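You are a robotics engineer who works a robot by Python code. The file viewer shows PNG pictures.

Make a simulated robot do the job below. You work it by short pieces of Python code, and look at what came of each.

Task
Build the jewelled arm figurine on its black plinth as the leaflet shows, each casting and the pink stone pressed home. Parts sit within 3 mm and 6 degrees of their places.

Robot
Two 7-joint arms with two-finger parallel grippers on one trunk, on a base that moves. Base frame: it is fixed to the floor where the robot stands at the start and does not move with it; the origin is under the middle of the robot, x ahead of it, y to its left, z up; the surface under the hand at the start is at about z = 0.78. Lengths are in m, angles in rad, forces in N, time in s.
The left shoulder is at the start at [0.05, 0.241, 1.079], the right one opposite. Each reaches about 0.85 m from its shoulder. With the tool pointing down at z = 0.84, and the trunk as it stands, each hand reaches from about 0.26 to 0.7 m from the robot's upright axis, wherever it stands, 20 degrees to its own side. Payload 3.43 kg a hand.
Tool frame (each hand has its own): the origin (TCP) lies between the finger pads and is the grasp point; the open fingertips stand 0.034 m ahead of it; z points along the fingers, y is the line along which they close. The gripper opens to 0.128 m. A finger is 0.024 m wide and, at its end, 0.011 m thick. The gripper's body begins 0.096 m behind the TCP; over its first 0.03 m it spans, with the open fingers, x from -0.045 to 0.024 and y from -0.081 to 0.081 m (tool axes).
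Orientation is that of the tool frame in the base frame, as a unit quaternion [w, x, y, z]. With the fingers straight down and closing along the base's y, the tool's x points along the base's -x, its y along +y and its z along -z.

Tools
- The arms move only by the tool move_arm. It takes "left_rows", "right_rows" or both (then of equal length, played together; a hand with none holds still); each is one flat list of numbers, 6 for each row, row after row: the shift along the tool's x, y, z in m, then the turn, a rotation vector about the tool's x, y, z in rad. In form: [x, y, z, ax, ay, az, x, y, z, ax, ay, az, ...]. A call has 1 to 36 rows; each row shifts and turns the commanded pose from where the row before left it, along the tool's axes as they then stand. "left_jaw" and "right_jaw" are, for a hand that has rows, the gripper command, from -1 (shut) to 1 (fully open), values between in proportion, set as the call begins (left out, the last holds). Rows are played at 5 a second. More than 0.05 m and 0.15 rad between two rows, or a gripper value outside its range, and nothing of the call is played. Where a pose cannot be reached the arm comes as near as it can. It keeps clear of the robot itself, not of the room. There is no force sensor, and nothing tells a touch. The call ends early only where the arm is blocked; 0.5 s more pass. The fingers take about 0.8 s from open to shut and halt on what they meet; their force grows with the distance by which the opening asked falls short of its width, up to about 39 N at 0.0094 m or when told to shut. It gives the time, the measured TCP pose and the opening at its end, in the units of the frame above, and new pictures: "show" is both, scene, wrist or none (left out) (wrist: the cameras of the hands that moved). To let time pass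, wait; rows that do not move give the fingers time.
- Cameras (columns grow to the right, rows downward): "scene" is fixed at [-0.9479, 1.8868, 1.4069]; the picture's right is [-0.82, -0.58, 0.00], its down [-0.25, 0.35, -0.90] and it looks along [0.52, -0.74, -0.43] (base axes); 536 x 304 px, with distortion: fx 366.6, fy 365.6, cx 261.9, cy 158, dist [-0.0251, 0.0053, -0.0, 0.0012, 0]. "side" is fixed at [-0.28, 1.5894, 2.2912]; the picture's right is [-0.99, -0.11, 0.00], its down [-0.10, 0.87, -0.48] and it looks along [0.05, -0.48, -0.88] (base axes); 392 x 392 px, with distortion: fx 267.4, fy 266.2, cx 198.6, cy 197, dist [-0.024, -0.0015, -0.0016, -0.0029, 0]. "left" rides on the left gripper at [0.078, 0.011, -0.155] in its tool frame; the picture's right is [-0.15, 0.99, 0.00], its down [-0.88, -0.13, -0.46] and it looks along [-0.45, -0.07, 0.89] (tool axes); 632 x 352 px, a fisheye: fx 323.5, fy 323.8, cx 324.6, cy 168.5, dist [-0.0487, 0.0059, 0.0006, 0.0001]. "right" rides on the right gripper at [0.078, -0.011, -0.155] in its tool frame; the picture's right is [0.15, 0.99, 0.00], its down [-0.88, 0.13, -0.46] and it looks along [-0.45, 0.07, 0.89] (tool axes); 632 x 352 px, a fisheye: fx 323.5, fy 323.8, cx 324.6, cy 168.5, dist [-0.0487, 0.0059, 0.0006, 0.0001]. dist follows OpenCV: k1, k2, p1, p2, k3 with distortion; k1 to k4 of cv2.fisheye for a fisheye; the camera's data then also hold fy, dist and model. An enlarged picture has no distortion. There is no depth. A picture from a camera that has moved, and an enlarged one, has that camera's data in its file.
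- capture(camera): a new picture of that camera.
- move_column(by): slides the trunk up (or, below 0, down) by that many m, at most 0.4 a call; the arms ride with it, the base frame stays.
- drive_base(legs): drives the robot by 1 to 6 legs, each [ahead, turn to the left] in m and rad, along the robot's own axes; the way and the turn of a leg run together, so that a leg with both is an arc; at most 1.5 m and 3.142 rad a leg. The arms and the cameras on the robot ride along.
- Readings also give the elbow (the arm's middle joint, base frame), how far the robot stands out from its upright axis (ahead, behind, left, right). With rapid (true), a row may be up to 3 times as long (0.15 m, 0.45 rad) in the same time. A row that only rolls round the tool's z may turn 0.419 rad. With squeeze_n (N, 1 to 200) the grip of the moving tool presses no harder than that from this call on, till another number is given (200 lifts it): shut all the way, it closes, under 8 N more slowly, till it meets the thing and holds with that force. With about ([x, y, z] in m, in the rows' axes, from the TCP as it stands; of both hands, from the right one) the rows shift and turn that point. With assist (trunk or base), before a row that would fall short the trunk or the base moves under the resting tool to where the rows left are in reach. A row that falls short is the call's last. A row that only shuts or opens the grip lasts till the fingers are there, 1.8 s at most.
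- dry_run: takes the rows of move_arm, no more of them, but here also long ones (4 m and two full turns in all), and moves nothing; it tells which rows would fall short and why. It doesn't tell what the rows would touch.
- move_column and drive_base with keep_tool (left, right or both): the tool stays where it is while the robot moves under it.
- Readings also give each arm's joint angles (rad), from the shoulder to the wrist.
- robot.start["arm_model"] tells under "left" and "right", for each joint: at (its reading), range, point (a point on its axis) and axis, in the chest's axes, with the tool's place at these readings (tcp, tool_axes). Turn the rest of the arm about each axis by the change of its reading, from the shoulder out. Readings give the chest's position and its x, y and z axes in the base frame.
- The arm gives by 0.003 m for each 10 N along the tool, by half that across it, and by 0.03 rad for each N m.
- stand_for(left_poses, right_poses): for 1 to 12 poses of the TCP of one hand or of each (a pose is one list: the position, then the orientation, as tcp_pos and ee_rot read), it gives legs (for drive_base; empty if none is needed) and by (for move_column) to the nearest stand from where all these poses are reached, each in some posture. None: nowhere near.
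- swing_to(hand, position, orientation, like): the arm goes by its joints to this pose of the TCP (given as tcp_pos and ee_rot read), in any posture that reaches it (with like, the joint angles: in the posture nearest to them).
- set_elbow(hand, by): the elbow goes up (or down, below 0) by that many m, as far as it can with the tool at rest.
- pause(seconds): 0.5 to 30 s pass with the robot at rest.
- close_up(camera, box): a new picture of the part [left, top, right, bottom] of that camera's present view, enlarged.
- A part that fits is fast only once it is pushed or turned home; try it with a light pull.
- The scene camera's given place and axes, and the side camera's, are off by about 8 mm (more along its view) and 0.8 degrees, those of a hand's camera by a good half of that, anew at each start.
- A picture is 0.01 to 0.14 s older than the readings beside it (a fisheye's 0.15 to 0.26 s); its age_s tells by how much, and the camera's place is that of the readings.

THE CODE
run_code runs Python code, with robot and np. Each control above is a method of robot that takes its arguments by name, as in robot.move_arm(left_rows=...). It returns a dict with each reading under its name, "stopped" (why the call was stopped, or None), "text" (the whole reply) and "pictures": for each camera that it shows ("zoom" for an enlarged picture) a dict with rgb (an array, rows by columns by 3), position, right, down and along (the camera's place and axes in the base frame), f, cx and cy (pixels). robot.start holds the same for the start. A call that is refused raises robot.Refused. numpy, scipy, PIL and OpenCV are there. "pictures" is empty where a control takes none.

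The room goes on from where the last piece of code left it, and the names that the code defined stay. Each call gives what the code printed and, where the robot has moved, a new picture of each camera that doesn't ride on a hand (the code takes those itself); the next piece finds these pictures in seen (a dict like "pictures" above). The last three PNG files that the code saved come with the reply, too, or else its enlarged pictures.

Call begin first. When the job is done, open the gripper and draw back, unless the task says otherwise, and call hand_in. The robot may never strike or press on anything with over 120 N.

Request:
begin()

```text
The code runs in /workdir/runs/start0.
t: 0.0
left_tcp_pos: [0.2957, 0.4528, 1.0892]
left_ee_rot: [0.001, -0.001, 1.0, 0.0]
left_width: 0.1277
left_joint angles: [0.354, 2.077, 0.077, 1.817, 2.168, -1.861, 0.265]
left_elbow: [0.0151, 0.512, 1.2289]
right_tcp_pos: [0.3043, 0.0274, 1.0661]
right_ee_rot: [0.001, -0.001, 1.0, 0.0]
right_width: 0.1281
right_joint angles: [1.838, 0.049, -1.089, 1.703, -1.208, 2.002, -1.34]
right_elbow: [0.3472, -0.2355, 1.1684]
trunk travel left (down, up): [-0.25, 0.151]
robot x, y, heading: [0.0022, -0.0013, 0.005]
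stands out: [0.408, 0.28, 0.58, 0.303]
chest position: [0.001, 0.0002, 1.0797]
chest axes: [[1.0, 0.0, 0.0], [0.0, 1.0, 0.0], [0.0, 0.0, 1.0]]
at 0 s; pictures: scene, side
```

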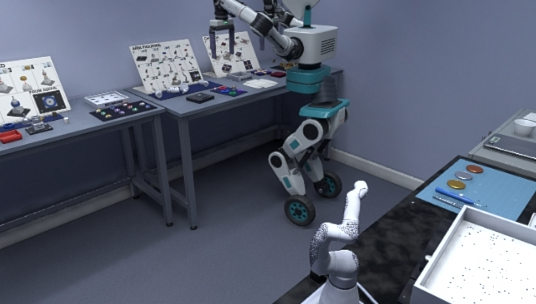

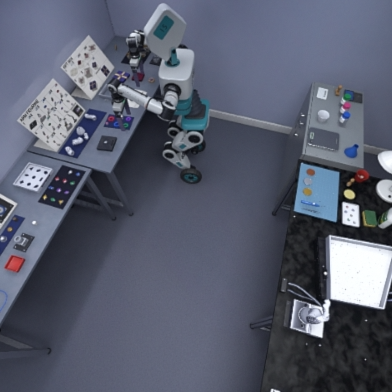

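```python
from PIL import Image
import cv2, json
print(robot.start.keys())
print(robot.start['arm_model'])
def save(p,name,scale=1):
    im=Image.fromarray(p['rgb'])
    if scale!=1: im=im.resize((int(im.width*scale),int(im.height*scale)),Image.LANCZOS)
    im.save(name)
L=robot.capture(camera='left'); R=robot.capture(camera='right')
print(L['text']); print({k:v for k,v in L['pictures']['left'].items() if k!='rgb'})
save(L['pictures']['left'],'l.png',2); save(R['pictures']['right'],'r.png',2)
z=robot.close_up(camera='side',box=[10,30,160,180]); save(z['pictures']['zoom'],'z.png')
print(z['pictures']['zoom']['rgb'].shape)
```

```text
dict_keys(['stopped', 'text', 't', 'left_tcp_pos', 'left_ee_rot', 'left_width', 'left_joint angles', 'left_elbow', 'right_tcp_pos', 'right_ee_rot', 'right_width', 'right_joint angles', 'right_elbow', 'trunk travel left (down, up)', 'robot x, y, heading', 'stands out', 'chest position', 'chest axes', 'pictures', 'arm_model'])
{'left': {'at': [0.35465, 2.07624, 0.07697, 1.81671, 2.16857, -1.85982, 0.26477], 'range': [[-1.15192, 2.96706], [-0.40143, 2.56563], [-2.56563, 2.56563], [0.03491, 2.51327], [-2.86234, 2.86234], [-2.00713, 2.00713], [-3.00197, 3.00197]], 'point': [[0.05, 0.1768, 0.0], [0.05, 0.2412, 0.0], [0.0344, 0.3225, 0.0422], [0.0161, 0.5116, 0.149], [0.1061, 0.5045, 0.1873], [0.2948, 0.4537, 0.2457], [0.2949, 0.4537, 0.1907]], 'axis': [[0.0, -1.0, 0.0], [0.9377, 0.0, 0.3473], [0.1682, -0.8749, -0.4541], [0.375, 0.4828, -0.7914], [-0.9251, 0.2492, -0.2864], [-0.2597, -0.9657, -0.0011], [-0.0017, -0.0007, 1.0]], 'slides': [False, False, False, False, False, False, False], 'tcp': [0.2952, 0.4538, 0.0097], 'tool_axes': [[-1.0, -0.002, -0.0017], [-0.002, 1.0, 0.0007], [0.0017, 0.0007, -1.0]]}, 'right': {'at': [1.83818, 0.04835, -1.08996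, 1.70344, -1.20812, 2.00242, -1.33989], 'range': [[-1.15192, 2.96706], [-0.40143, 2.56563], [-2.56563, 2.56563], [0.03491, 2.51327], [-2.86234, 2.86234], [-2.00713, 2.00713], [-3.00197, 3.00197]], 'point': [[0.05, -0.1767, 0.0], [0.05, -0.2411, 0.0], [0.1396, -0.2456, 0.0245], [0.347, -0.2384, 0.091], [0.346, -0.1522, 0.1376], [0.3036, 0.0282, 0.223], [0.3036, 0.0282, 0.168]], 'axis': [[0.0, -1.0, 0.0], [0.2642, 0.0, -0.9645], [0.9633, -0.0483, 0.2639], [-0.2558, -0.462, 0.8492], [-0.2075, 0.8842, 0.4185], [-0.9735, -0.2286, 0.0002], [-0.0002, 0.0001, -1.0]], 'slides': [False, False, False, False, False, False, False], 'tcp': [0.3036, 0.0282, -0.013], 'tool_axes': [[-1.0, 0.0002, 0.0002], [0.0002, 1.0, 0.0001], [-0.0002, 0.0001, -1.0]]}}
taken
{'position': array([0.2179, 0.4649, 1.244 ]), 'right': array([0.1447, 0.9894, 0.0028]), 'down': array([ 0.8793, -0.1299,  0.4581]), 'along': array([ 0.4536, -0.0638, -0.8889]), 'f': 323.5, 'cx': 324.6, 'cy': 168.5, 'fy': 323.8, 'dist': array([-0.0487,  0.0059,  0.0006,  0.0001]), 'model': 'fisheye', 'age_s': 0.17}
(392, 392, 3)
at 0 s; pictures: l.png, r.png, z.png
```

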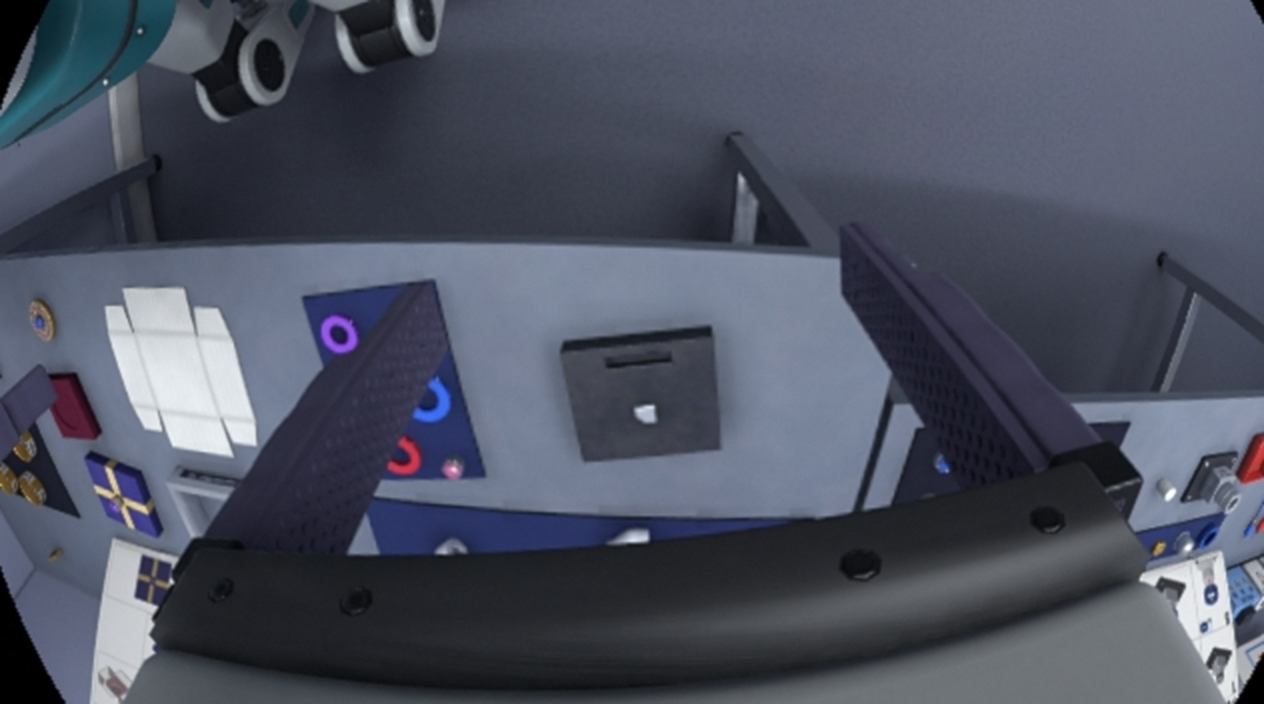

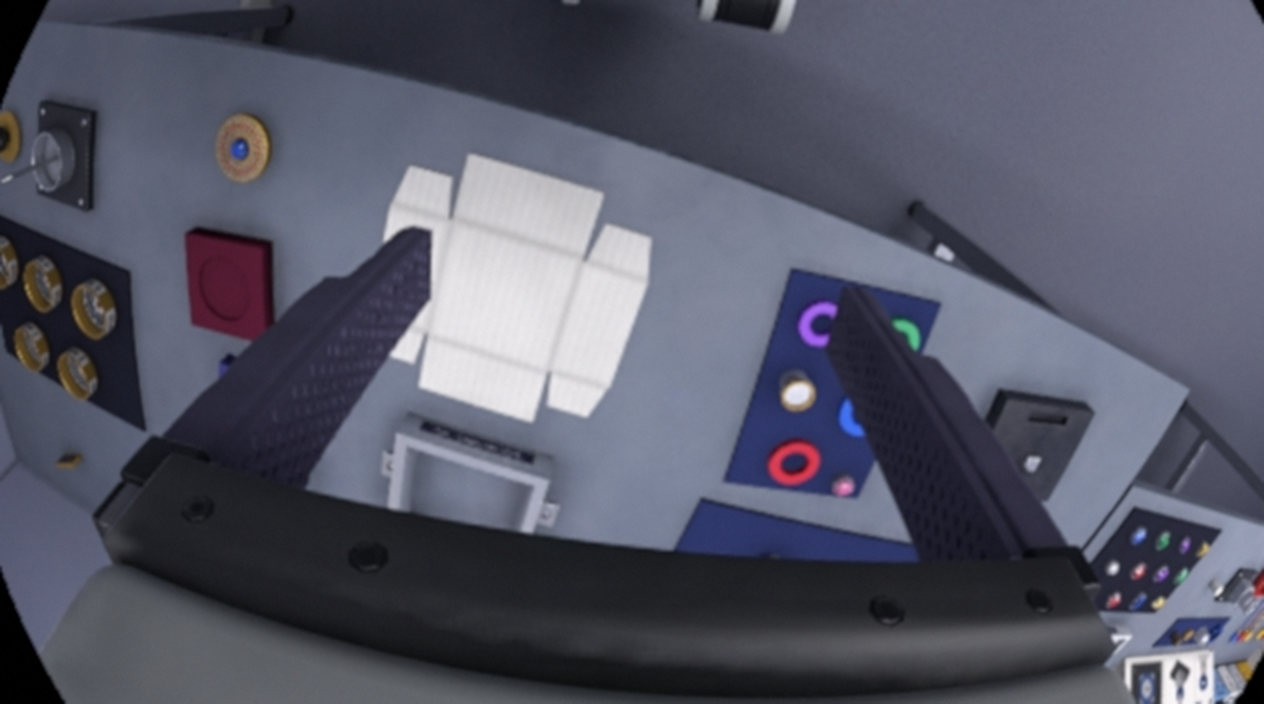

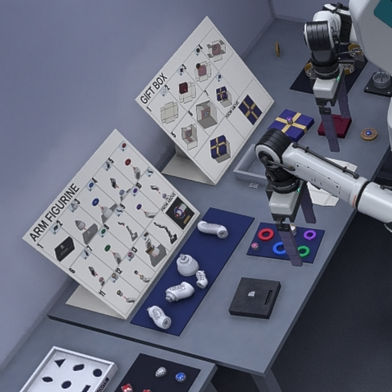

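```python
z=robot.close_up(camera='scene',box=[120,30,230,110]); save(z['pictures']['zoom'],'z1.png',2)
print({k:v for k,v in z['pictures']['zoom'].items() if k!='rgb'},z['pictures']['zoom']['rgb'].shape)
z=robot.close_up(camera='side',box=[15,78,90,153]); save(z['pictures']['zoom'],'z2.png',2)
z=robot.close_up(camera='side',box=[55,100,135,170]); save(z['pictures']['zoom'],'z3.png',2)
```

```text
{'position': array([-0.9479,  1.8868,  1.4069]), 'right': array([-0.8165, -0.5774,  0.    ]), 'down': array([-0.2496,  0.353 , -0.9017]), 'along': array([ 0.5206, -0.7362, -0.4323]), 'f': 1384.3, 'cx': 598.3, 'cy': 488.2, 'age_s': 0.117} (306, 536, 3)
at 0 s; pictures: z1.png, z2.png, z3.png
```

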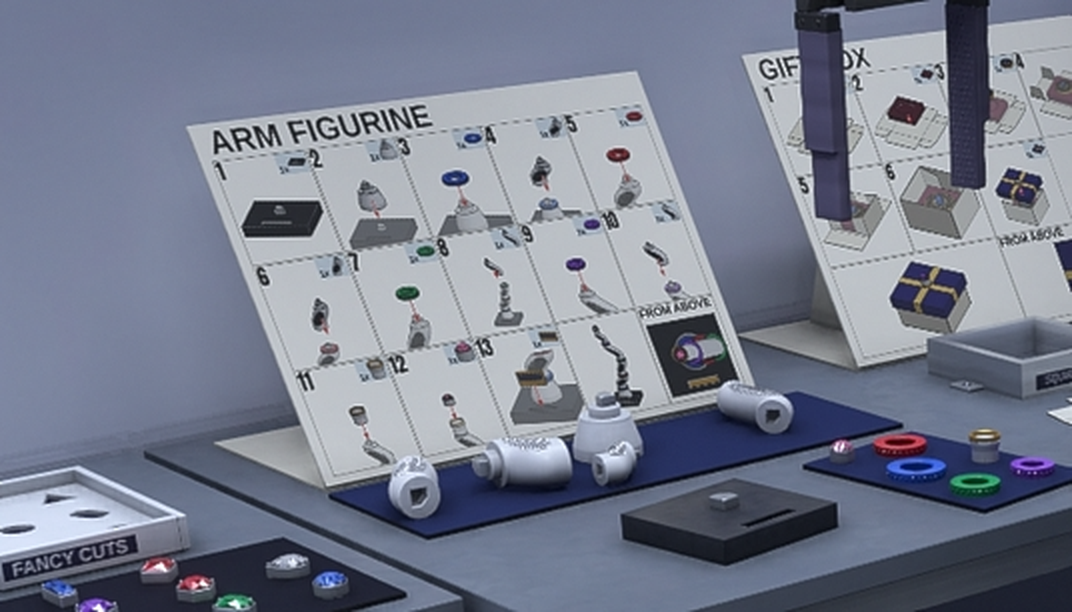

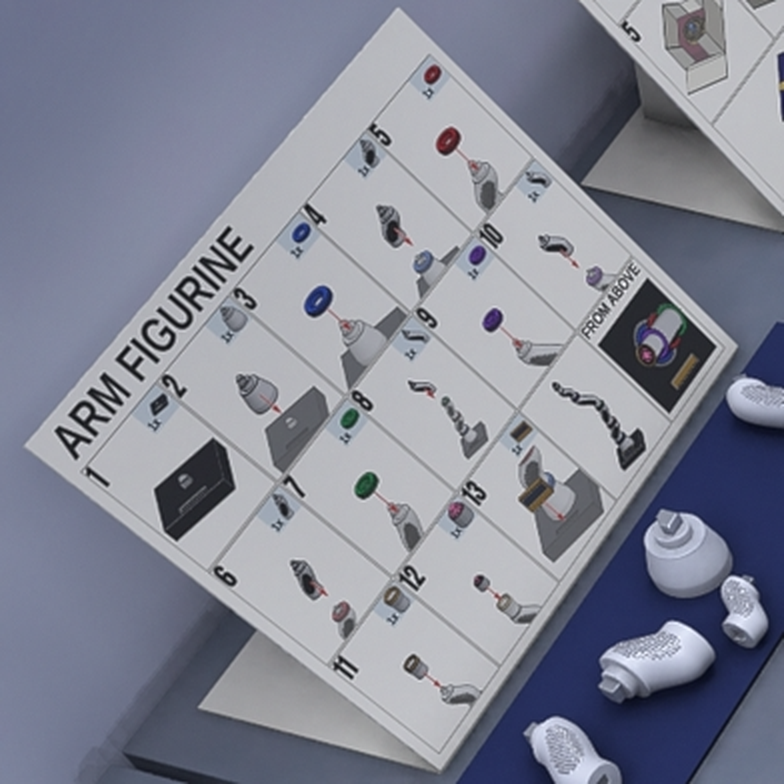

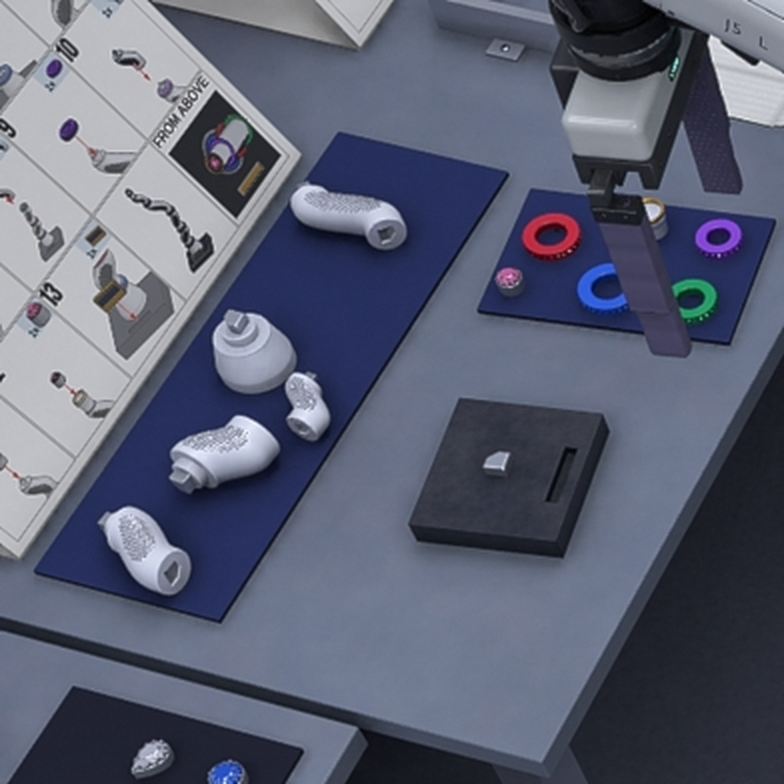

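```python
from scipy.spatial.transform import Rotation as Rot, Slerp
import time
np.set_printoptions(precision=4,suppress=True,linewidth=160)
def q2R(q): return Rot.from_quat([q[1],q[2],q[3],q[0]]).as_matrix()
def R2q(R):
    q=Rot.from_matrix(R).as_quat(); return [float(q[3]),float(q[0]),float(q[1]),float(q[2])]
def unit(v): v=np.asarray(v,float); return v/np.linalg.norm(v)
def camR(p):
    M=np.stack([p['right'],p['down'],p['along']],1).astype(float)
    u,s,vt=np.linalg.svd(M); return u@vt
def ray(p,uv):
    uv=np.asarray(uv,float).reshape(-1,1,2)
    K=np.array([[p['f'],0,p['cx']],[0,p.get('fy',p['f']),p['cy']],[0,0,1]])
    if p.get('model')=='fisheye':
        n=cv2.fisheye.undistortPoints(uv,K,np.array(p['dist'],float))
    elif 'dist' in p:
        n=cv2.undistortPoints(uv,K,np.array(p['dist'],float))
    else:
        n=cv2.undistortPoints(uv,K,None)
    n=n.reshape(-1,2); d=np.c_[n,np.ones(len(n))]@camR(p).T
    return d/np.linalg.norm(d,axis=1,keepdims=True)
def proj(p,X):
    X=np.asarray(X,float).reshape(-1,3); c=(X-p['position'])@camR(p)
    fx,fy=p['f'],p.get('fy',p['f'])
    if p.get('model')=='fisheye':
        r=np.hypot(c[:,0],c[:,1]); th=np.arctan2(r,c[:,2]); k=p['dist']
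        td=th*(1+k[0]*th**2+k[1]*th**4+k[2]*th**6+k[3]*th**8); s=td/np.maximum(r,1e-12)
        return np.c_[fx*c[:,0]*s+p['cx'],fy*c[:,1]*s+p['cy']]
    if 'dist' in p:
        K=np.array([[fx,0,p['cx']],[0,fy,p['cy']],[0,0,1]])
        return cv2.projectPoints(c,np.zeros(3),np.zeros(3),K,np.array(p['dist'],float))[0].reshape(-1,2)
    return np.c_[fx*c[:,0]/c[:,2]+p['cx'],fy*c[:,1]/c[:,2]+p['cy']]
def onz(p,uv,z):
    d=ray(p,uv); t=(z-p['position'][2])/d[:,2]; return p['position']+d*t[:,None]
def tri(obs):
    A=np.zeros((3,3));b=np.zeros(3);ls=[]
    for p,uv in obs:
        d=ray(p,uv)[0]; M=np.eye(3)-np.outer(d,d); A+=M; b+=M@p['position']; ls.append((M,p['position']))
    X=np.linalg.solve(A,b)
    return X,[round(float(np.linalg.norm(M@(X-o)))*1000,2) for M,o in ls]
pl=L['pictures']['left']
print(onz(pl,np.array([[645,412],[563,352],[712,335],[720,448],[584,461]])/2,0.80))
print(onz(pl,np.array([[453,467],[339,334],[405,455],[432,400],[600,240]])/2,0.785))
z3=z['pictures']['zoom']
print(onz(z3,np.array([[497,462],[350,215],[255,355],[308,408],[225,455],[145,550],[510,282],[40,572],[338,133]])/2,0.80))
print(onz(z3,np.array([[15,555],[300,155]])/2,0.785))
z=robot.close_up(camera='side',box=[85,60,165,140]); save(z['pictures']['zoom'],'z3.png',2)
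z=robot.close_up(camera='scene',box=[190,60,290,110]); save(z['pictures']['zoom'],'z1.png',2)
```

```text
[[0.5128 0.4195 0.8   ]
 [0.4477 0.364  0.8   ]
 [0.4499 0.4813 0.8   ]
 [0.5598 0.4778 0.8   ]
 [0.5566 0.3591 0.8   ]]
[[0.5614 0.229  0.785 ]
 [0.4096 0.1644 0.785 ]
 [0.543  0.1839 0.785 ]
 [0.486  0.2331 0.785 ]
 [0.366  0.4073 0.785 ]]
[[0.5257 0.4079 0.8   ]
 [0.7093 0.1791 0.8   ]
 [0.7364 0.3275 0.8   ]
 [0.6803 0.3735 0.8   ]
 [0.727  0.4243 0.8   ]
 [0.7553 0.5163 0.8   ]
 [0.5655 0.2335 0.8   ]
 [0.8234 0.5441 0.8   ]
 [0.7462 0.0934 0.8   ]]
[[0.8582 0.5207 0.785 ]
 [0.7792 0.1057 0.785 ]]
at 0 s; pictures: z3.png, z1.png
```

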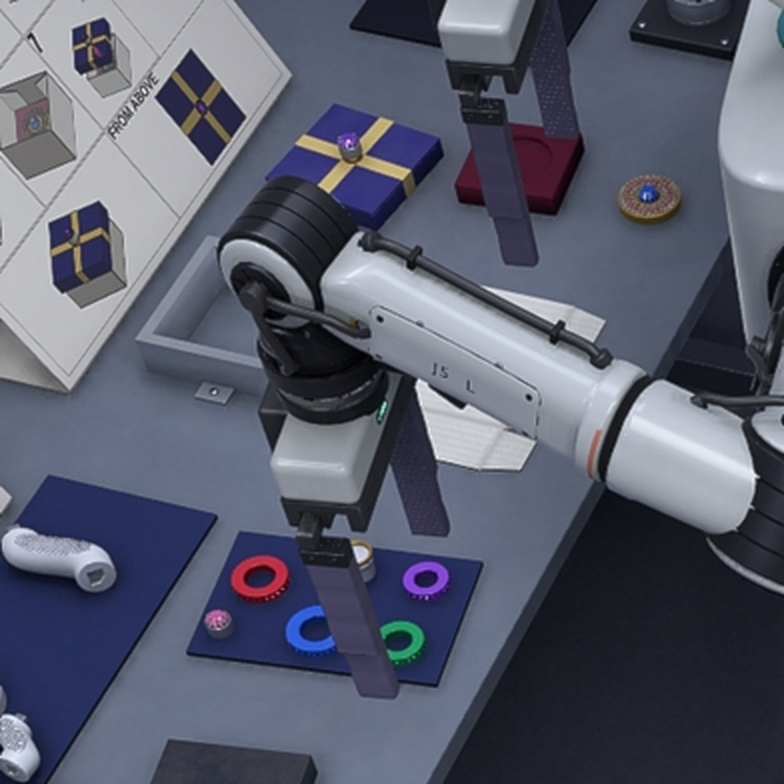

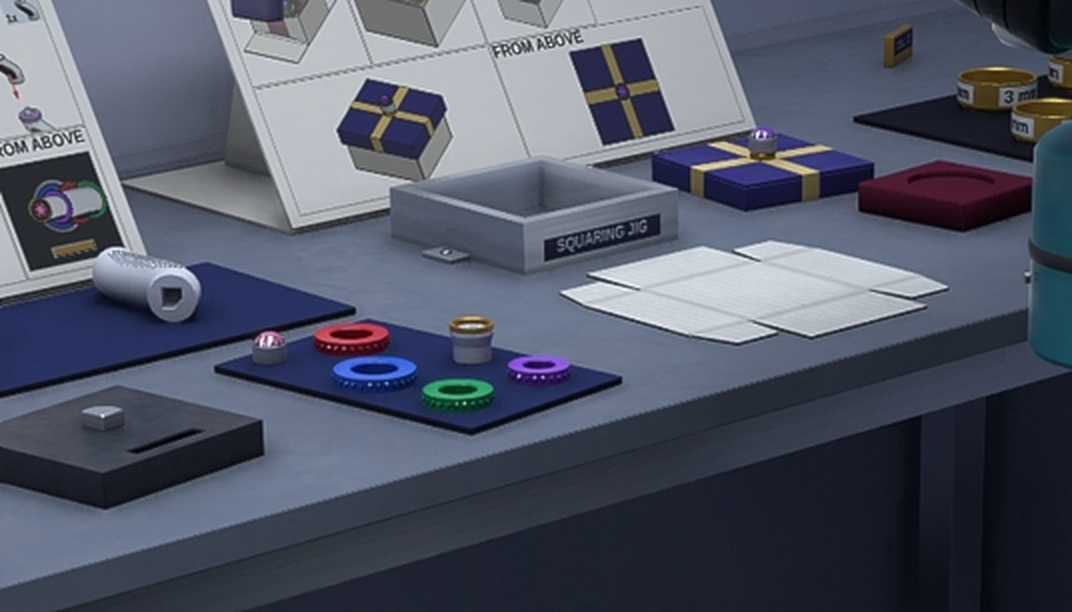

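```python
S=dict(robot.start)
def upd(r):
    for k,v in r.items():
        if k not in('pictures','text'): S[k]=v
    return r
def pose(h): return np.array(S[h+'_tcp_pos'],float), q2R(S[h+'_ee_rot'])
RD=np.diag([-1.,1.,-1.])
def Rz(d): return Rot.from_euler('z',d,degrees=True).as_matrix()
def Ry(d): return Rot.from_euler('y',d,degrees=True).as_matrix()
def Rx(d): return Rot.from_euler('x',d,degrees=True).as_matrix()
def mkrows(p0,R0,way,step=0.03,astep=0.12):
    rows=[];p,Rc=p0.copy(),R0.copy()
    for (p1,R1) in way:
        p1=np.asarray(p1,float)
        rv=Rot.from_matrix(Rc.T@R1).as_rotvec()
        n=max(1,int(np.ceil(max(np.linalg.norm(p1-p)/step,np.linalg.norm(rv)/astep))))
        dp=(p1-p)/n; dR=Rot.from_rotvec(rv/n).as_matrix()
        for i in range(n):
            rows.append(list(Rc.T@dp)+list(rv/n)); Rc=Rc@dR; p=p+dp
    return rows
def flat(rows): return [float(x) for r in rows for x in r]
def dry(h,way,start=None):
    p0,R0=start or pose(h)
    rows=mkrows(p0,R0,way,0.1,0.3)
    r=robot.dry_run(**{h+'_rows':flat(rows)}); return r['text']
CMD={h:pose(h) for h in('left','right')}
def go(h,way,jaw=None,step=0.03,astep=0.12,verbose=True,**kw):
    if isinstance(way,tuple): way=[way]
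    p0,R0=CMD[h]
    rows=mkrows(p0,R0,way,step,astep)
    for i in range(0,len(rows),36):
        a={h+'_rows':flat(rows[i:i+36])}
        if jaw is not None: a[h+'_jaw']=jaw
        r=upd(robot.move_arm(**a,**kw))
        if r['stopped']:
            print('STOPPED',r['stopped']); CMD[h]=pose(h); print(r['text']); return r
    CMD[h]=(np.asarray(way[-1][0],float),way[-1][1])
    p,Rm=pose(h)
    if verbose: print(h,'at',p,'err mm',(p-CMD[h][0])*1000,'rot err deg',np.degrees(Rot.from_matrix(Rm@CMD[h][1].T).as_rotvec()),'w',S[h+'_width'])
    return r
print(dry('left',[([0.48,0.40,1.06],Rz(-10)@Ry(-50)@RD)]))
pr=R['pictures']['right']
print(onz(pr,np.array([[68,460]])/2,0.79))
print(onz(z['pictures']['zoom'],np.array([[897,47]])/2,0.795))
```

```text
every row is in reach
[[ 0.7428 -0.7007  0.79  ]]
[[ 0.8367 -0.8138  0.795 ]]
at 0 s; pictures: scene, side
```

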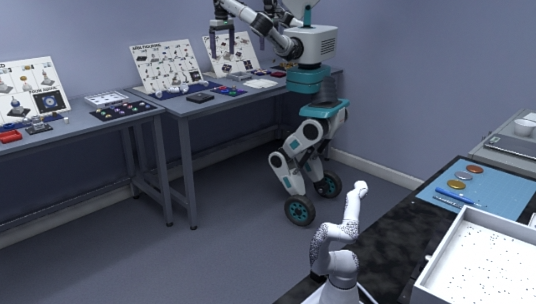

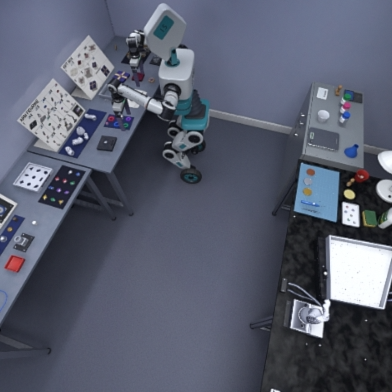

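```python
go('left',([0.52,0.40,1.02],Rz(-10)@Ry(-50)@RD))
def cap(c): return upd(robot.capture(camera=c))['pictures'][c]
def zoom(c,box): return robot.close_up(camera=c,box=[float(b) for b in box])['pictures']['zoom']
p=cap('left'); save(p,'l.png',2)
print(S)
```

```text
1.861, 0.265]\nleft_elbow: [0.0151, 0.512, 1.2289]\nright_tcp_pos: [0.3043, 0.0274, 1.0661]\nright_ee_rot: [0.001, -0.001, 1.0, 0.0]\nright_width: 0.1281\nright_joint angles: [1.838, 0.049, -1.089, 1.703, -1.208, 2.002, -1.34]\nright_elbow: [0.3472, -0.2355, 1.1684]\ntrunk travel left (down, up): [-0.25, 0.151]\nrobot x, y, heading: [0.0022, -0.0013, 0.005]\nstands out: [0.408, 0.28, 0.58, 0.303]\nchest position: [0.001, 0.0002, 1.0797]\nchest axes: [[1.0, 0.0, 0.0], [0.0, 1.0, 0.0], [0.0, 0.0, 1.0]]', 't': 2.3, 'left_tcp_pos': [0.5197, 0.4001, 1.0194], 'left_ee_rot': [0.419, 0.081, 0.903, -0.038], 'left_width': 0.1277, 'left_joint angles': [0.084, 1.756, 0.105, 2.011, 1.536, -0.829, 0.375], 'left_elbow': [0.063, 0.5427, 1.1402], 'right_tcp_pos': [0.3042, 0.0273, 1.0662], 'right_ee_rot': [0.001, -0.001, 1.0, 0.0], 'right_width': 0.1281, 'right_joint angles': [1.838, 0.049, -1.091, 1.703, -1.208, 2.002, -1.34], 'right_elbow': [0.3472, -0.2355, 1.1684], 'trunk travel left (down, up)': [-0.25, 0.151], 'robot x, y, heading': [0.0022, -0.0013, 0.005], 'stands out': [0.565, 0.28, 0.611, 0.303], 'chest position': [0.0009, 0.0001, 1.08], 'chest axes': [[1.0, 0.0, 0.0001], [0.0, 1.0, 0.0001], [-0.0001, -0.0001, 1.0]], 'pictures': {'scene': {'position': array([-0.9479,  1.8868,  1.4069]), 'right': array([-0.8165, -0.5774,  0.    ]), 'down': array([-0.2496,  0.353 , -0.9017]), 'along': array([ 0.5206, -0.7362, -0.4323]), 'f': 366.6, 'cx': 261.9, 'cy': 158.0, 'fy': 365.6, 'dist': array([-0.0251,  0.0053, -0.    ,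  0.0012,  0.    ]), 'model': 'radial', 'age_s': 0.117, 'rgb': array([[[141, 152, 183],
        [141, 152, 182],
        [141, 152, 181],
        ...,
        [103, 113, 141],
        [102, 113, 141],
        [102, 112, 141]],

       [[143, 153, 183],
        [142, 153, 183],
        [142, 153, 182],
        ...,
        [102, 113, 140],
        [101, 112, 139],
        [101, 112, 139]],

       [[143, 153, 182],
        [142, 153, 182],
        [142, 153, 182],
        ...,
        [102, 112, 140],
        [101, 112, 140],
        [102, 112, 139]],

       ...,

       [[ 62,  67,  82],
        [ 62,  67,  82],
        [ 64,  70,  85],
        ...,
        [255, 255, 255],
        [255, 255, 255],
        [255, 255, 255]],

       [[ 61,  66,  82],
        [ 63,  69,  83],
        [ 64,  71,  86],
        ...,
        [255, 255, 255],
        [255, 254, 255],
        [255, 255, 255]],

       [[ 62,  68,  84],
        [ 63,  68,  84],
        [ 62,  68,  84],
        ...,
        [255, 254, 255],
        [255, 255, 255],
        [255, 255, 255]]], shape=(304, 536, 3), dtype=uint8)}, 'right': {'position': array([0.2267, 0.0168, 1.2192]), 'right': array([-0.1452,  0.9894,  0.0002]), 'down': array([0.8805, 0.1291, 0.4562]), 'along': array([ 0.4513,  0.0665, -0.8899]), 'f': 323.5, 'cx': 324.6, 'cy': 168.5, 'fy': 323.8, 'dist': array([-0.0487,  0.0059,  0.0006,  0.0001]), 'model': 'fisheye', 'age_s': 0.223, 'rgb': array([[[0, 1, 1],
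        [0, 0, 0],
        [1, 1, 1],
        ...,
        [0, 0, 0],
        [0, 0, 1],
        [0, 0, 2]],

       [[1, 1, 1],
        [0, 0, 0],
        [0, 0, 0],
        ...,
        [0, 0, 0],
        [0, 0, 0],
        [0, 0, 1]],

       [[1, 0, 1],
        [1, 0, 0],
        [0, 0, 0],
        ...,
        [0, 0, 0],
        [1, 0, 1],
        [0, 0, 0]],

       ...,

       [[0, 0, 0],
        [0, 1, 0],
        [0, 0, 0],
        ...,
        [0, 1, 0],
        [0, 0, 0],
        [1, 1, 1]],

       [[1, 2, 1],
        [0, 1, 0],
        [0, 1, 0],
        ...,
        [0, 0, 0],
        [0, 0, 0],
        [0, 0, 0]],

       [[1, 1, 2],
        [0, 0, 0],
        [0, 0, 0],
        ...,
        [0, 1, 0],
        [0, 0, 0],
        [0, 1, 0]]], shape=(352, 632, 3), dtype=uint8)}, 'left': {'position': array([0.2179, 0.4649, 1.244 ]), 'right': array([0.1447, 0.9894, 0.0028]), 'down': array([ 0.8793, -0.1299,  0.4581]), 'along': array([ 0.4536, -0.0638, -0.8889]), 'f': 323.5, 'cx': 324.6, 'cy': 168.5, 'fy': 323.8, 'dist': array([-0.0487,  0.0059,  0.0006,  0.0001]), 'model': 'fisheye', 'age_s': 0.17, 'rgb': array([[[0, 0, 0],
        [0, 0, 1],
        [0, 0, 1],
        ...,
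        [2, 0, 1],
        [2, 1, 1],
        [0, 0, 0]],

       [[0, 0, 0],
        [0, 0, 0],
        [0, 0, 0],
        ...,
        [1, 0, 1],
        [2, 1, 1],
        [0, 0, 0]],

       [[1, 1, 0],
        [0, 0, 0],
        [0, 0, 0],
        ...,
        [0, 0, 0],
        [0, 0, 0],
        [0, 0, 0]],

       ...,

       [[0, 0, 0],
        [0, 0, 0],
        [0, 0, 0],
        ...,
        [1, 0, 1],
        [1, 0, 1],
        [0, 0, 1]],

       [[0, 0, 0],
        [0, 0, 0],
        [0, 0, 0],
        ...,
        [0, 0, 0],
        [0, 0, 0],
        [0, 0, 0]],

       [[0, 0, 0],
        [0, 1, 1],
        [0, 1, 0],
        ...,
        [0, 0, 0],
        [0, 0, 0],
        [2, 1, 1]]], shape=(352, 632, 3), dtype=uint8)}, 'side': {'position': array([-0.28  ,  1.5894,  2.2912]), 'right': array([-0.9935, -0.1136,  0.    ]), 'down': array([-0.0997,  0.872 , -0.4792]), 'along': array([ 0.0544, -0.4761, -0.8777]), 'f': 267.4, 'cx': 198.6, 'cy': 197.0, 'fy': 266.2, 'dist': array([-0.024 , -0.0015, -0.0016, -0.0029,  0.    ]), 'model': 'radial', 'age_s': 0.106, 'rgb': array([[[ 90,  96, 124],
        [ 91,  97, 124],
        [ 90,  96, 123],
        ...,
        [100, 108, 133],
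        [ 97, 104, 129],
        [ 98, 105, 129]],

       [[ 91,  97, 124],
        [ 91,  96, 123],
        [ 92,  98, 124],
        ...,
        [ 99, 107, 131],
        [ 99, 106, 130],
        [ 98, 105, 129]],

       [[ 91,  97, 123],
        [ 91,  97, 123],
        [ 91,  97, 123],
        ...,
        [ 99, 106, 131],
        [ 99, 106, 130],
        [101, 107, 131]],

       ...,

       [[ 64,  68,  83],
        [ 62,  67,  82],
        [ 62,  66,  81],
        ...,
        [ 28,  28,  31],
        [ 31,  31,  34],
        [ 34,  34,  37]],

       [[ 63,  68,  82],
        [ 62,  67,  83],
        [ 62,  67,  82],
        ...,
        [ 28,  29,  31],
        [ 31,  31,  35],
        [ 34,  34,  38]],

       [[ 62,  67,  82],
        [ 61,  66,  81],
        [ 62,  66,  82],
        ...,
        [ 31,  32,  35],
        [ 33,  33,  35],
        [ 34,  35,  37]]], shape=(392, 392, 3), dtype=uint8)}}, 'arm_model': {'left': {'at': [0.35465, 2.07624, 0.07697, 1.81671, 2.16857, -1.85982, 0.26477], 'range': [[-1.15192, 2.96706], [-0.40143, 2.56563], [-2.56563, 2.56563], [0.03491, 2.51327], [-2.86234, 2.86234], [-2.00713, 2.00713], [-3.00197, 3.00197]], 'point': [[0.05, 0.1768, 0.0], [0.05, 0.2412, 0.0], [0.0344, 0.3225, 0.0422], [0.0161, 0.5116, 0.149], [0.1061, 0.5045, 0.1873], [0.2948, 0.4537, 0.2457], [0.2949, 0.4537, 0.1907]], 'axis': [[0.0, -1.0, 0.0], [0.9377, 0.0, 0.3473], [0.1682, -0.8749, -0.4541], [0.375, 0.4828, -0.7914], [-0.9251, 0.2492, -0.2864], [-0.2597, -0.9657, -0.0011], [-0.0017, -0.0007, 1.0]], 'slides': [False, False, False, False, False, False, False], 'tcp': [0.2952, 0.4538, 0.0097], 'tool_axes': [[-1.0, -0.002, -0.0017], [-0.002, 1.0, 0.0007], [0.0017, 0.0007, -1.0]]}, 'right': {'at': [1.83818, 0.04835, -1.08996, 1.70344, -1.20812, 2.00242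, -1.33989], 'range': [[-1.15192, 2.96706], [-0.40143, 2.56563], [-2.56563, 2.56563], [0.03491, 2.51327], [-2.86234, 2.86234], [-2.00713, 2.00713], [-3.00197, 3.00197]], 'point': [[0.05, -0.1767, 0.0], [0.05, -0.2411, 0.0], [0.1396, -0.2456, 0.0245], [0.347, -0.2384, 0.091], [0.346, -0.1522, 0.1376], [0.3036, 0.0282, 0.223], [0.3036, 0.0282, 0.168]], 'axis': [[0.0, -1.0, 0.0], [0.2642, 0.0, -0.9645], [0.9633, -0.0483, 0.2639], [-0.2558, -0.462, 0.8492], [-0.2075, 0.8842, 0.4185], [-0.9735, -0.2286, 0.0002], [-0.0002, 0.0001, -1.0]], 'slides': [False, False, False, False, False, False, False], 'tcp': [0.3036, 0.0282, -0.013], 'tool_axes': [[-1.0, 0.0002, 0.0002], [0.0002, 1.0, 0.0001], [-0.0002, 0.0001, -1.0]]}}, "left joints allow a turn about the tool's z of": [3.316, -2.618], 'taken': ''}
at 2 s; pictures: scene, side, l.png
```

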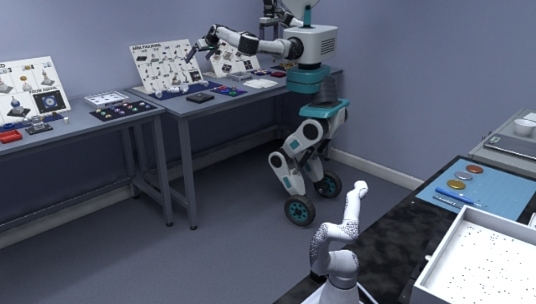

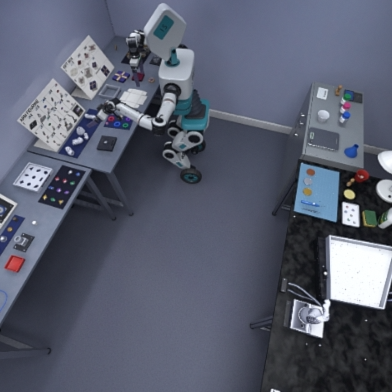

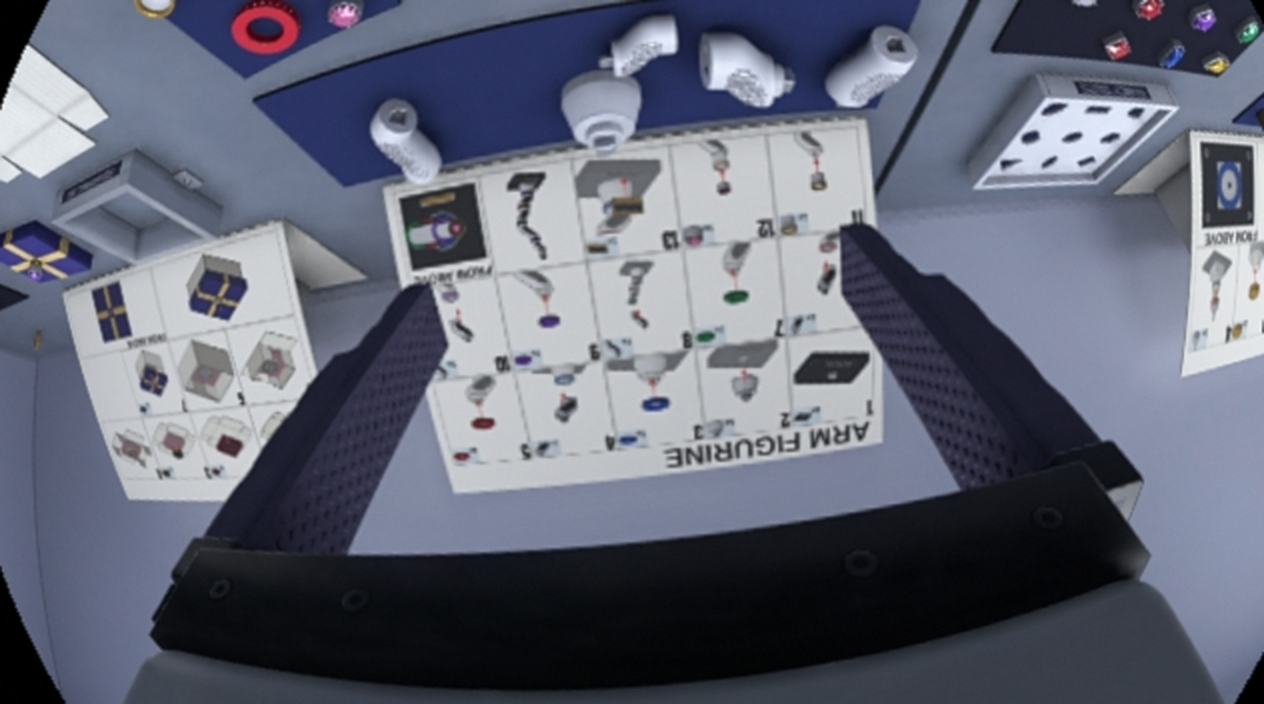

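```python
for k in ('text','pictures','arm_model'): S.pop(k,None)
go('left',([0.64,0.36,1.02],Rz(-10)@Ry(-55)@RD))
p=cap('left'); save(p,'l.png',2)
```

```text
left at [0.6404 0.3594 1.0219] err mm [ 0.4 -0.6  1.9] rot err deg [-0.0782  0.1274 -0.2652] w 0.1277
at 4 s; pictures: scene, side, l.png
```

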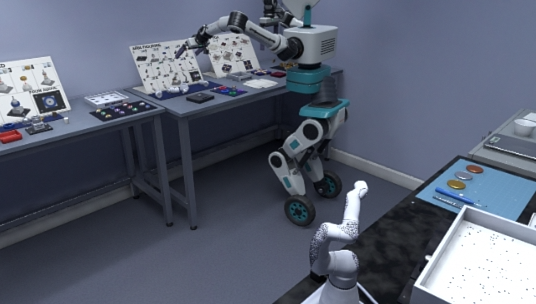

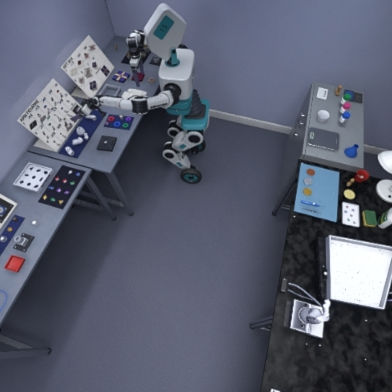

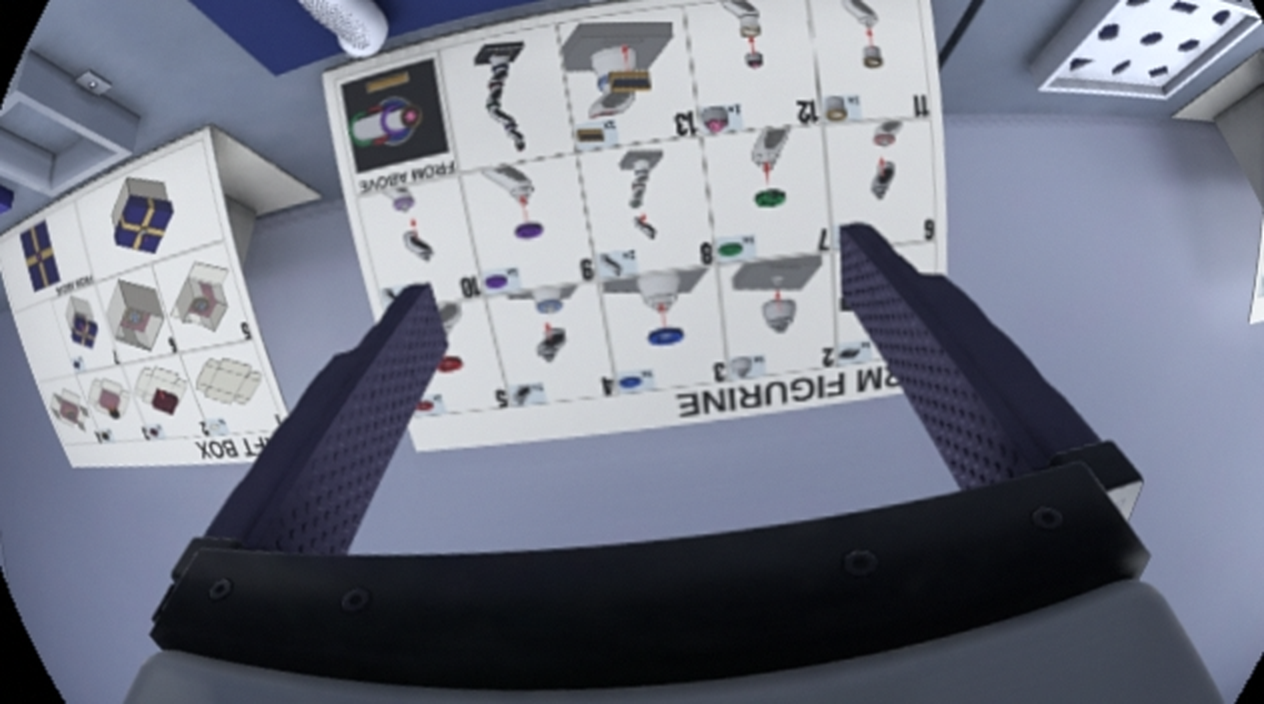

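```python
def zs(c,box,name,rot=True,scale=2):
    p=zoom(c,box); im=Image.fromarray(p['rgb'])
    if rot: im=im.rotate(180)
    im=im.resize((int(im.width*scale),int(im.height*scale)),Image.LANCZOS); im.save(name); return p
p=zs('left',[165,10,295,100],'a.png'); print(p['rgb'].shape,p['f'],p['cx'],p['cy'],p['along'])
p=zs('left',[270,0,470,70],'b.png'); print(p['rgb'].shape,p['f'])
p=zs('left',[295,55,470,140],'c.png')
```

```text
(632, 632, 3) 1219.5 745.7 817.6 [ 0.9601 -0.2405 -0.1428]
(632, 632, 3) 847.5
at 4 s; pictures: a.png, b.png, c.png
```

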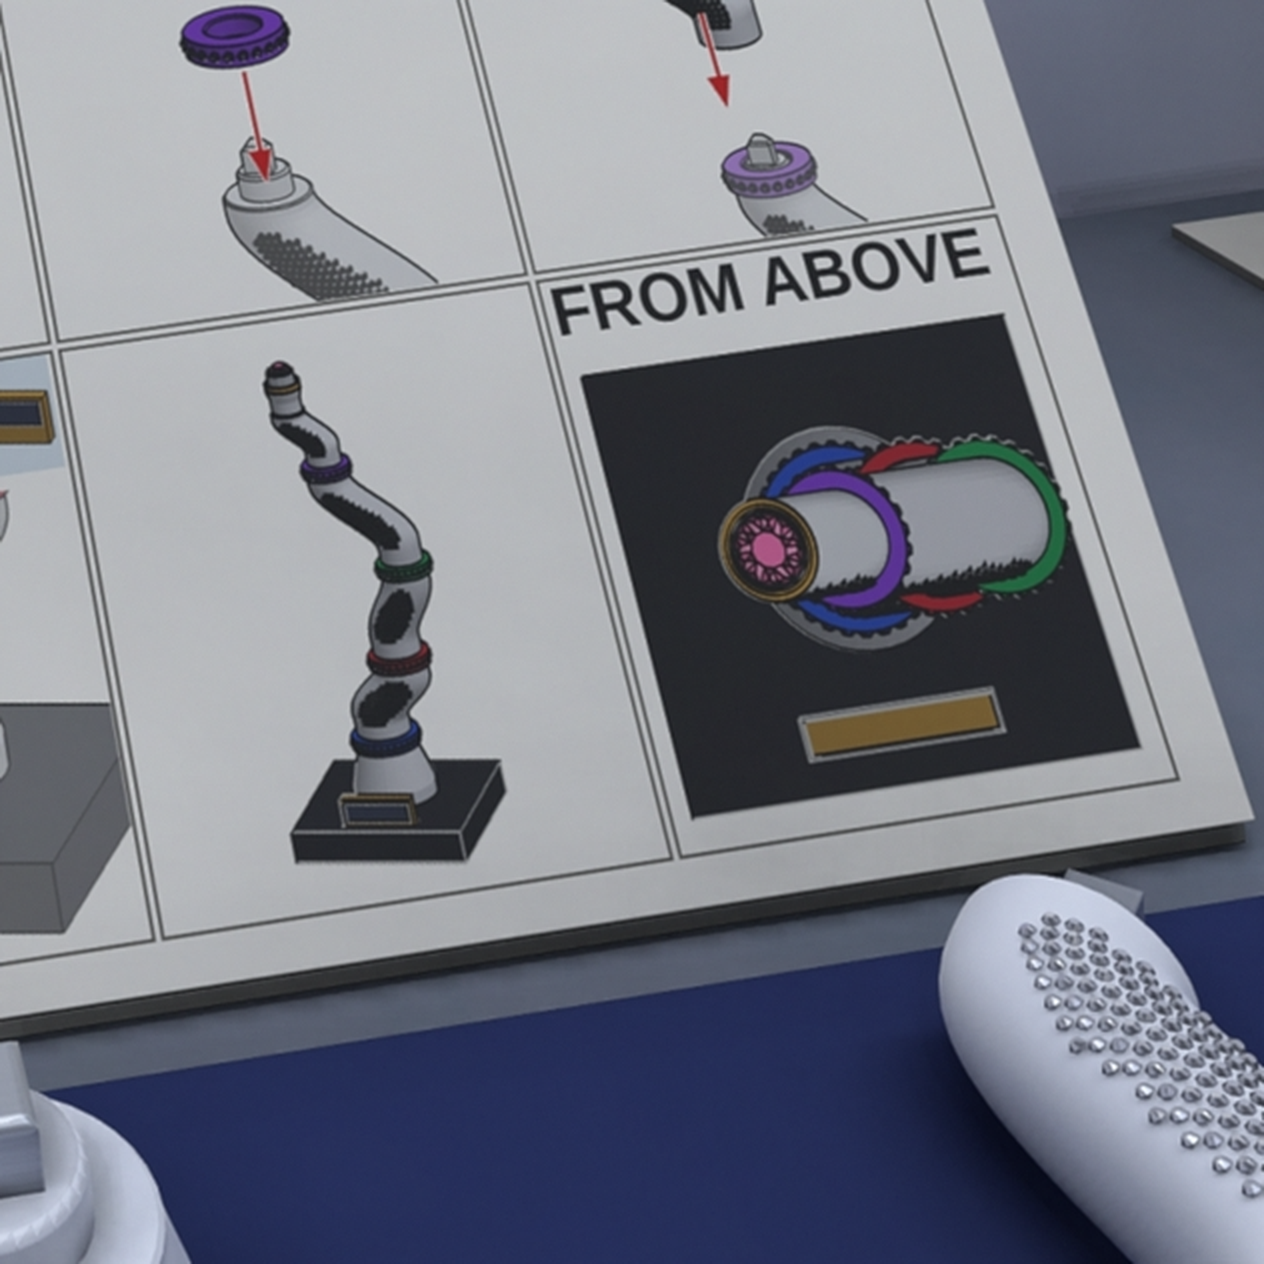

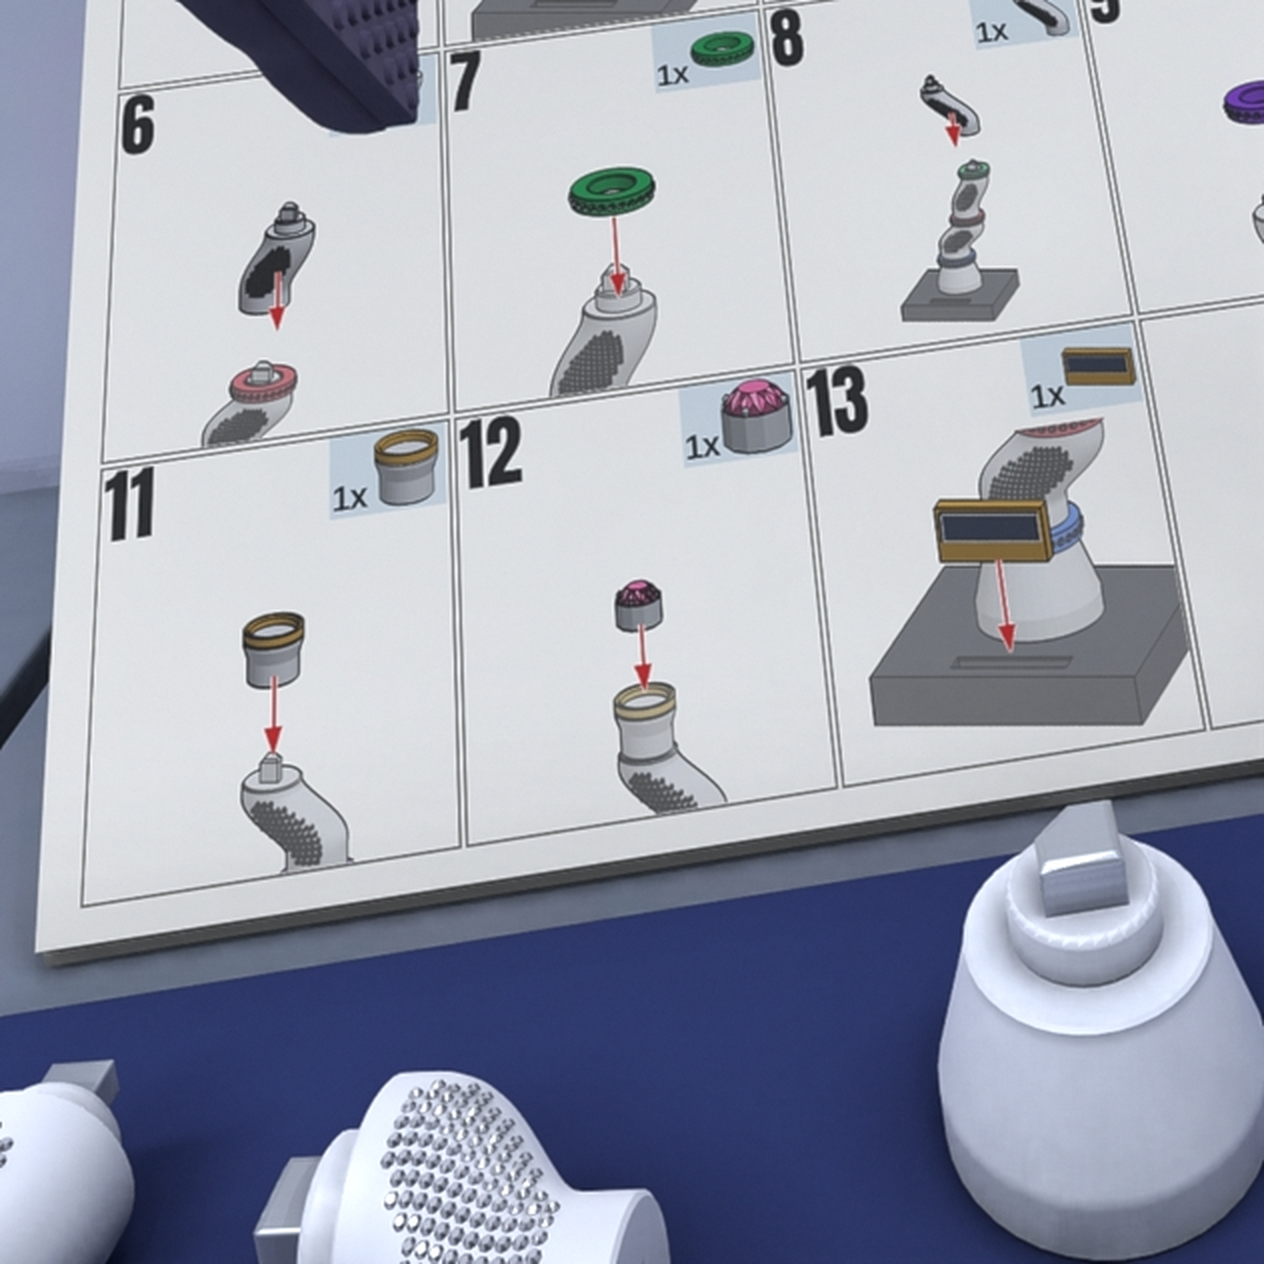

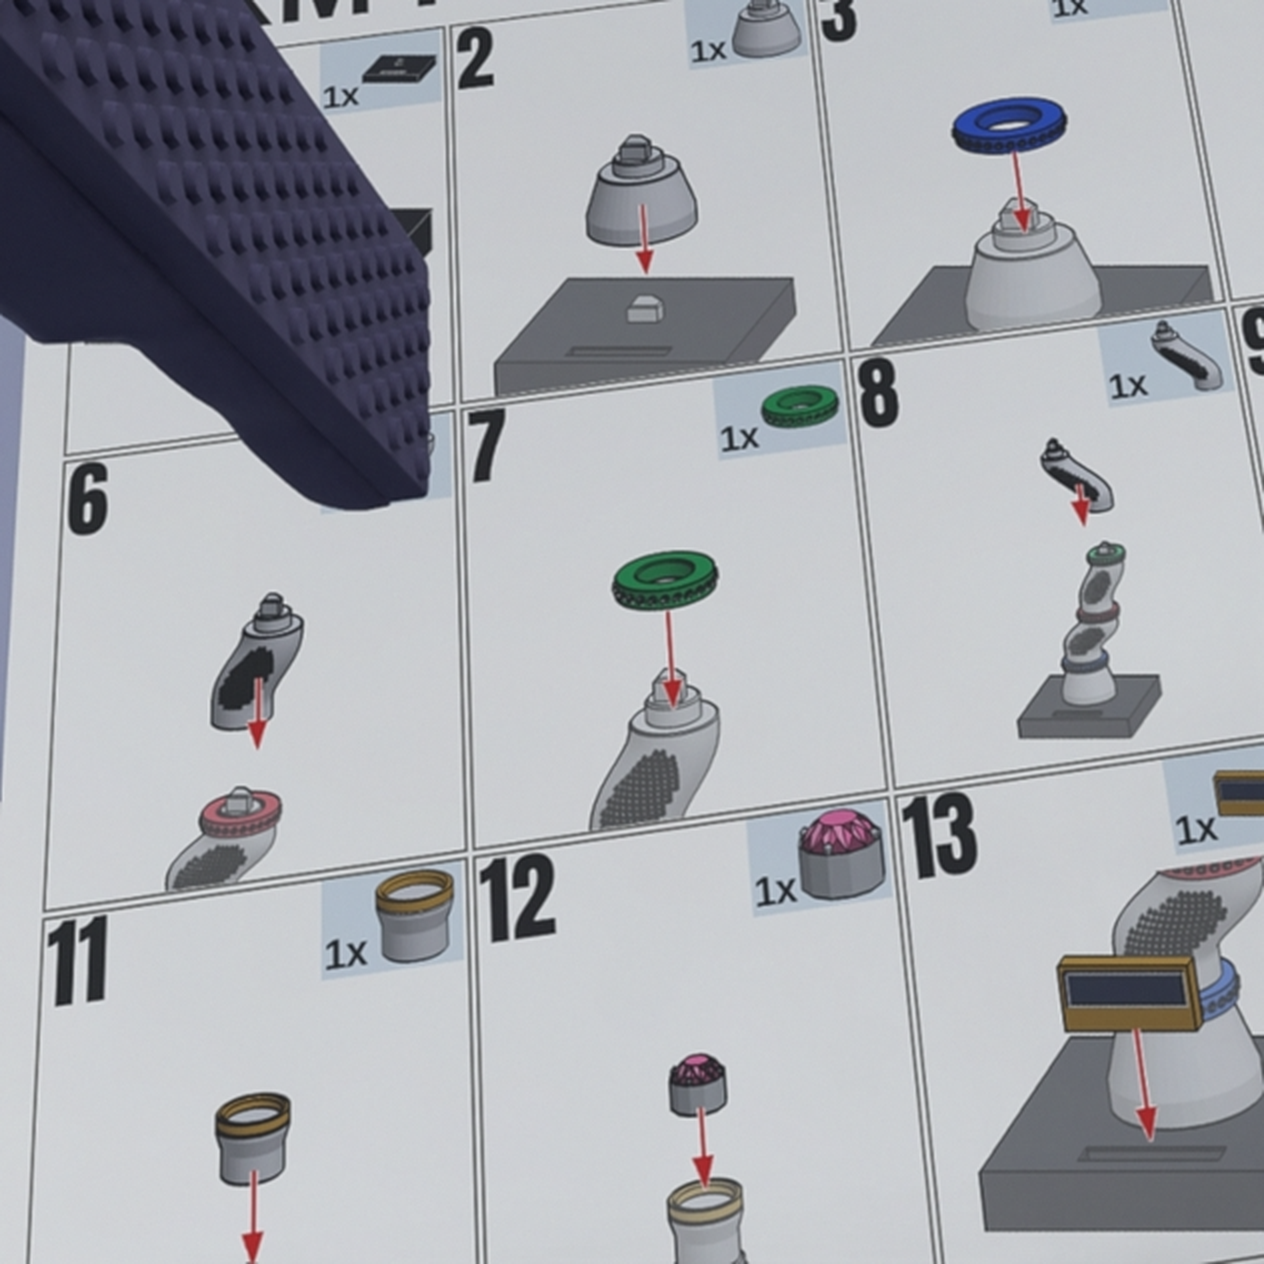

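```python
p=zs('left',[195,120,315,210],'a.png')
p=zs('left',[215,10,290,85],'b.png')
p=zs('left',[170,75,260,150],'c.png')
```

```text
at 4 s; pictures: a.png, b.png, c.png
```

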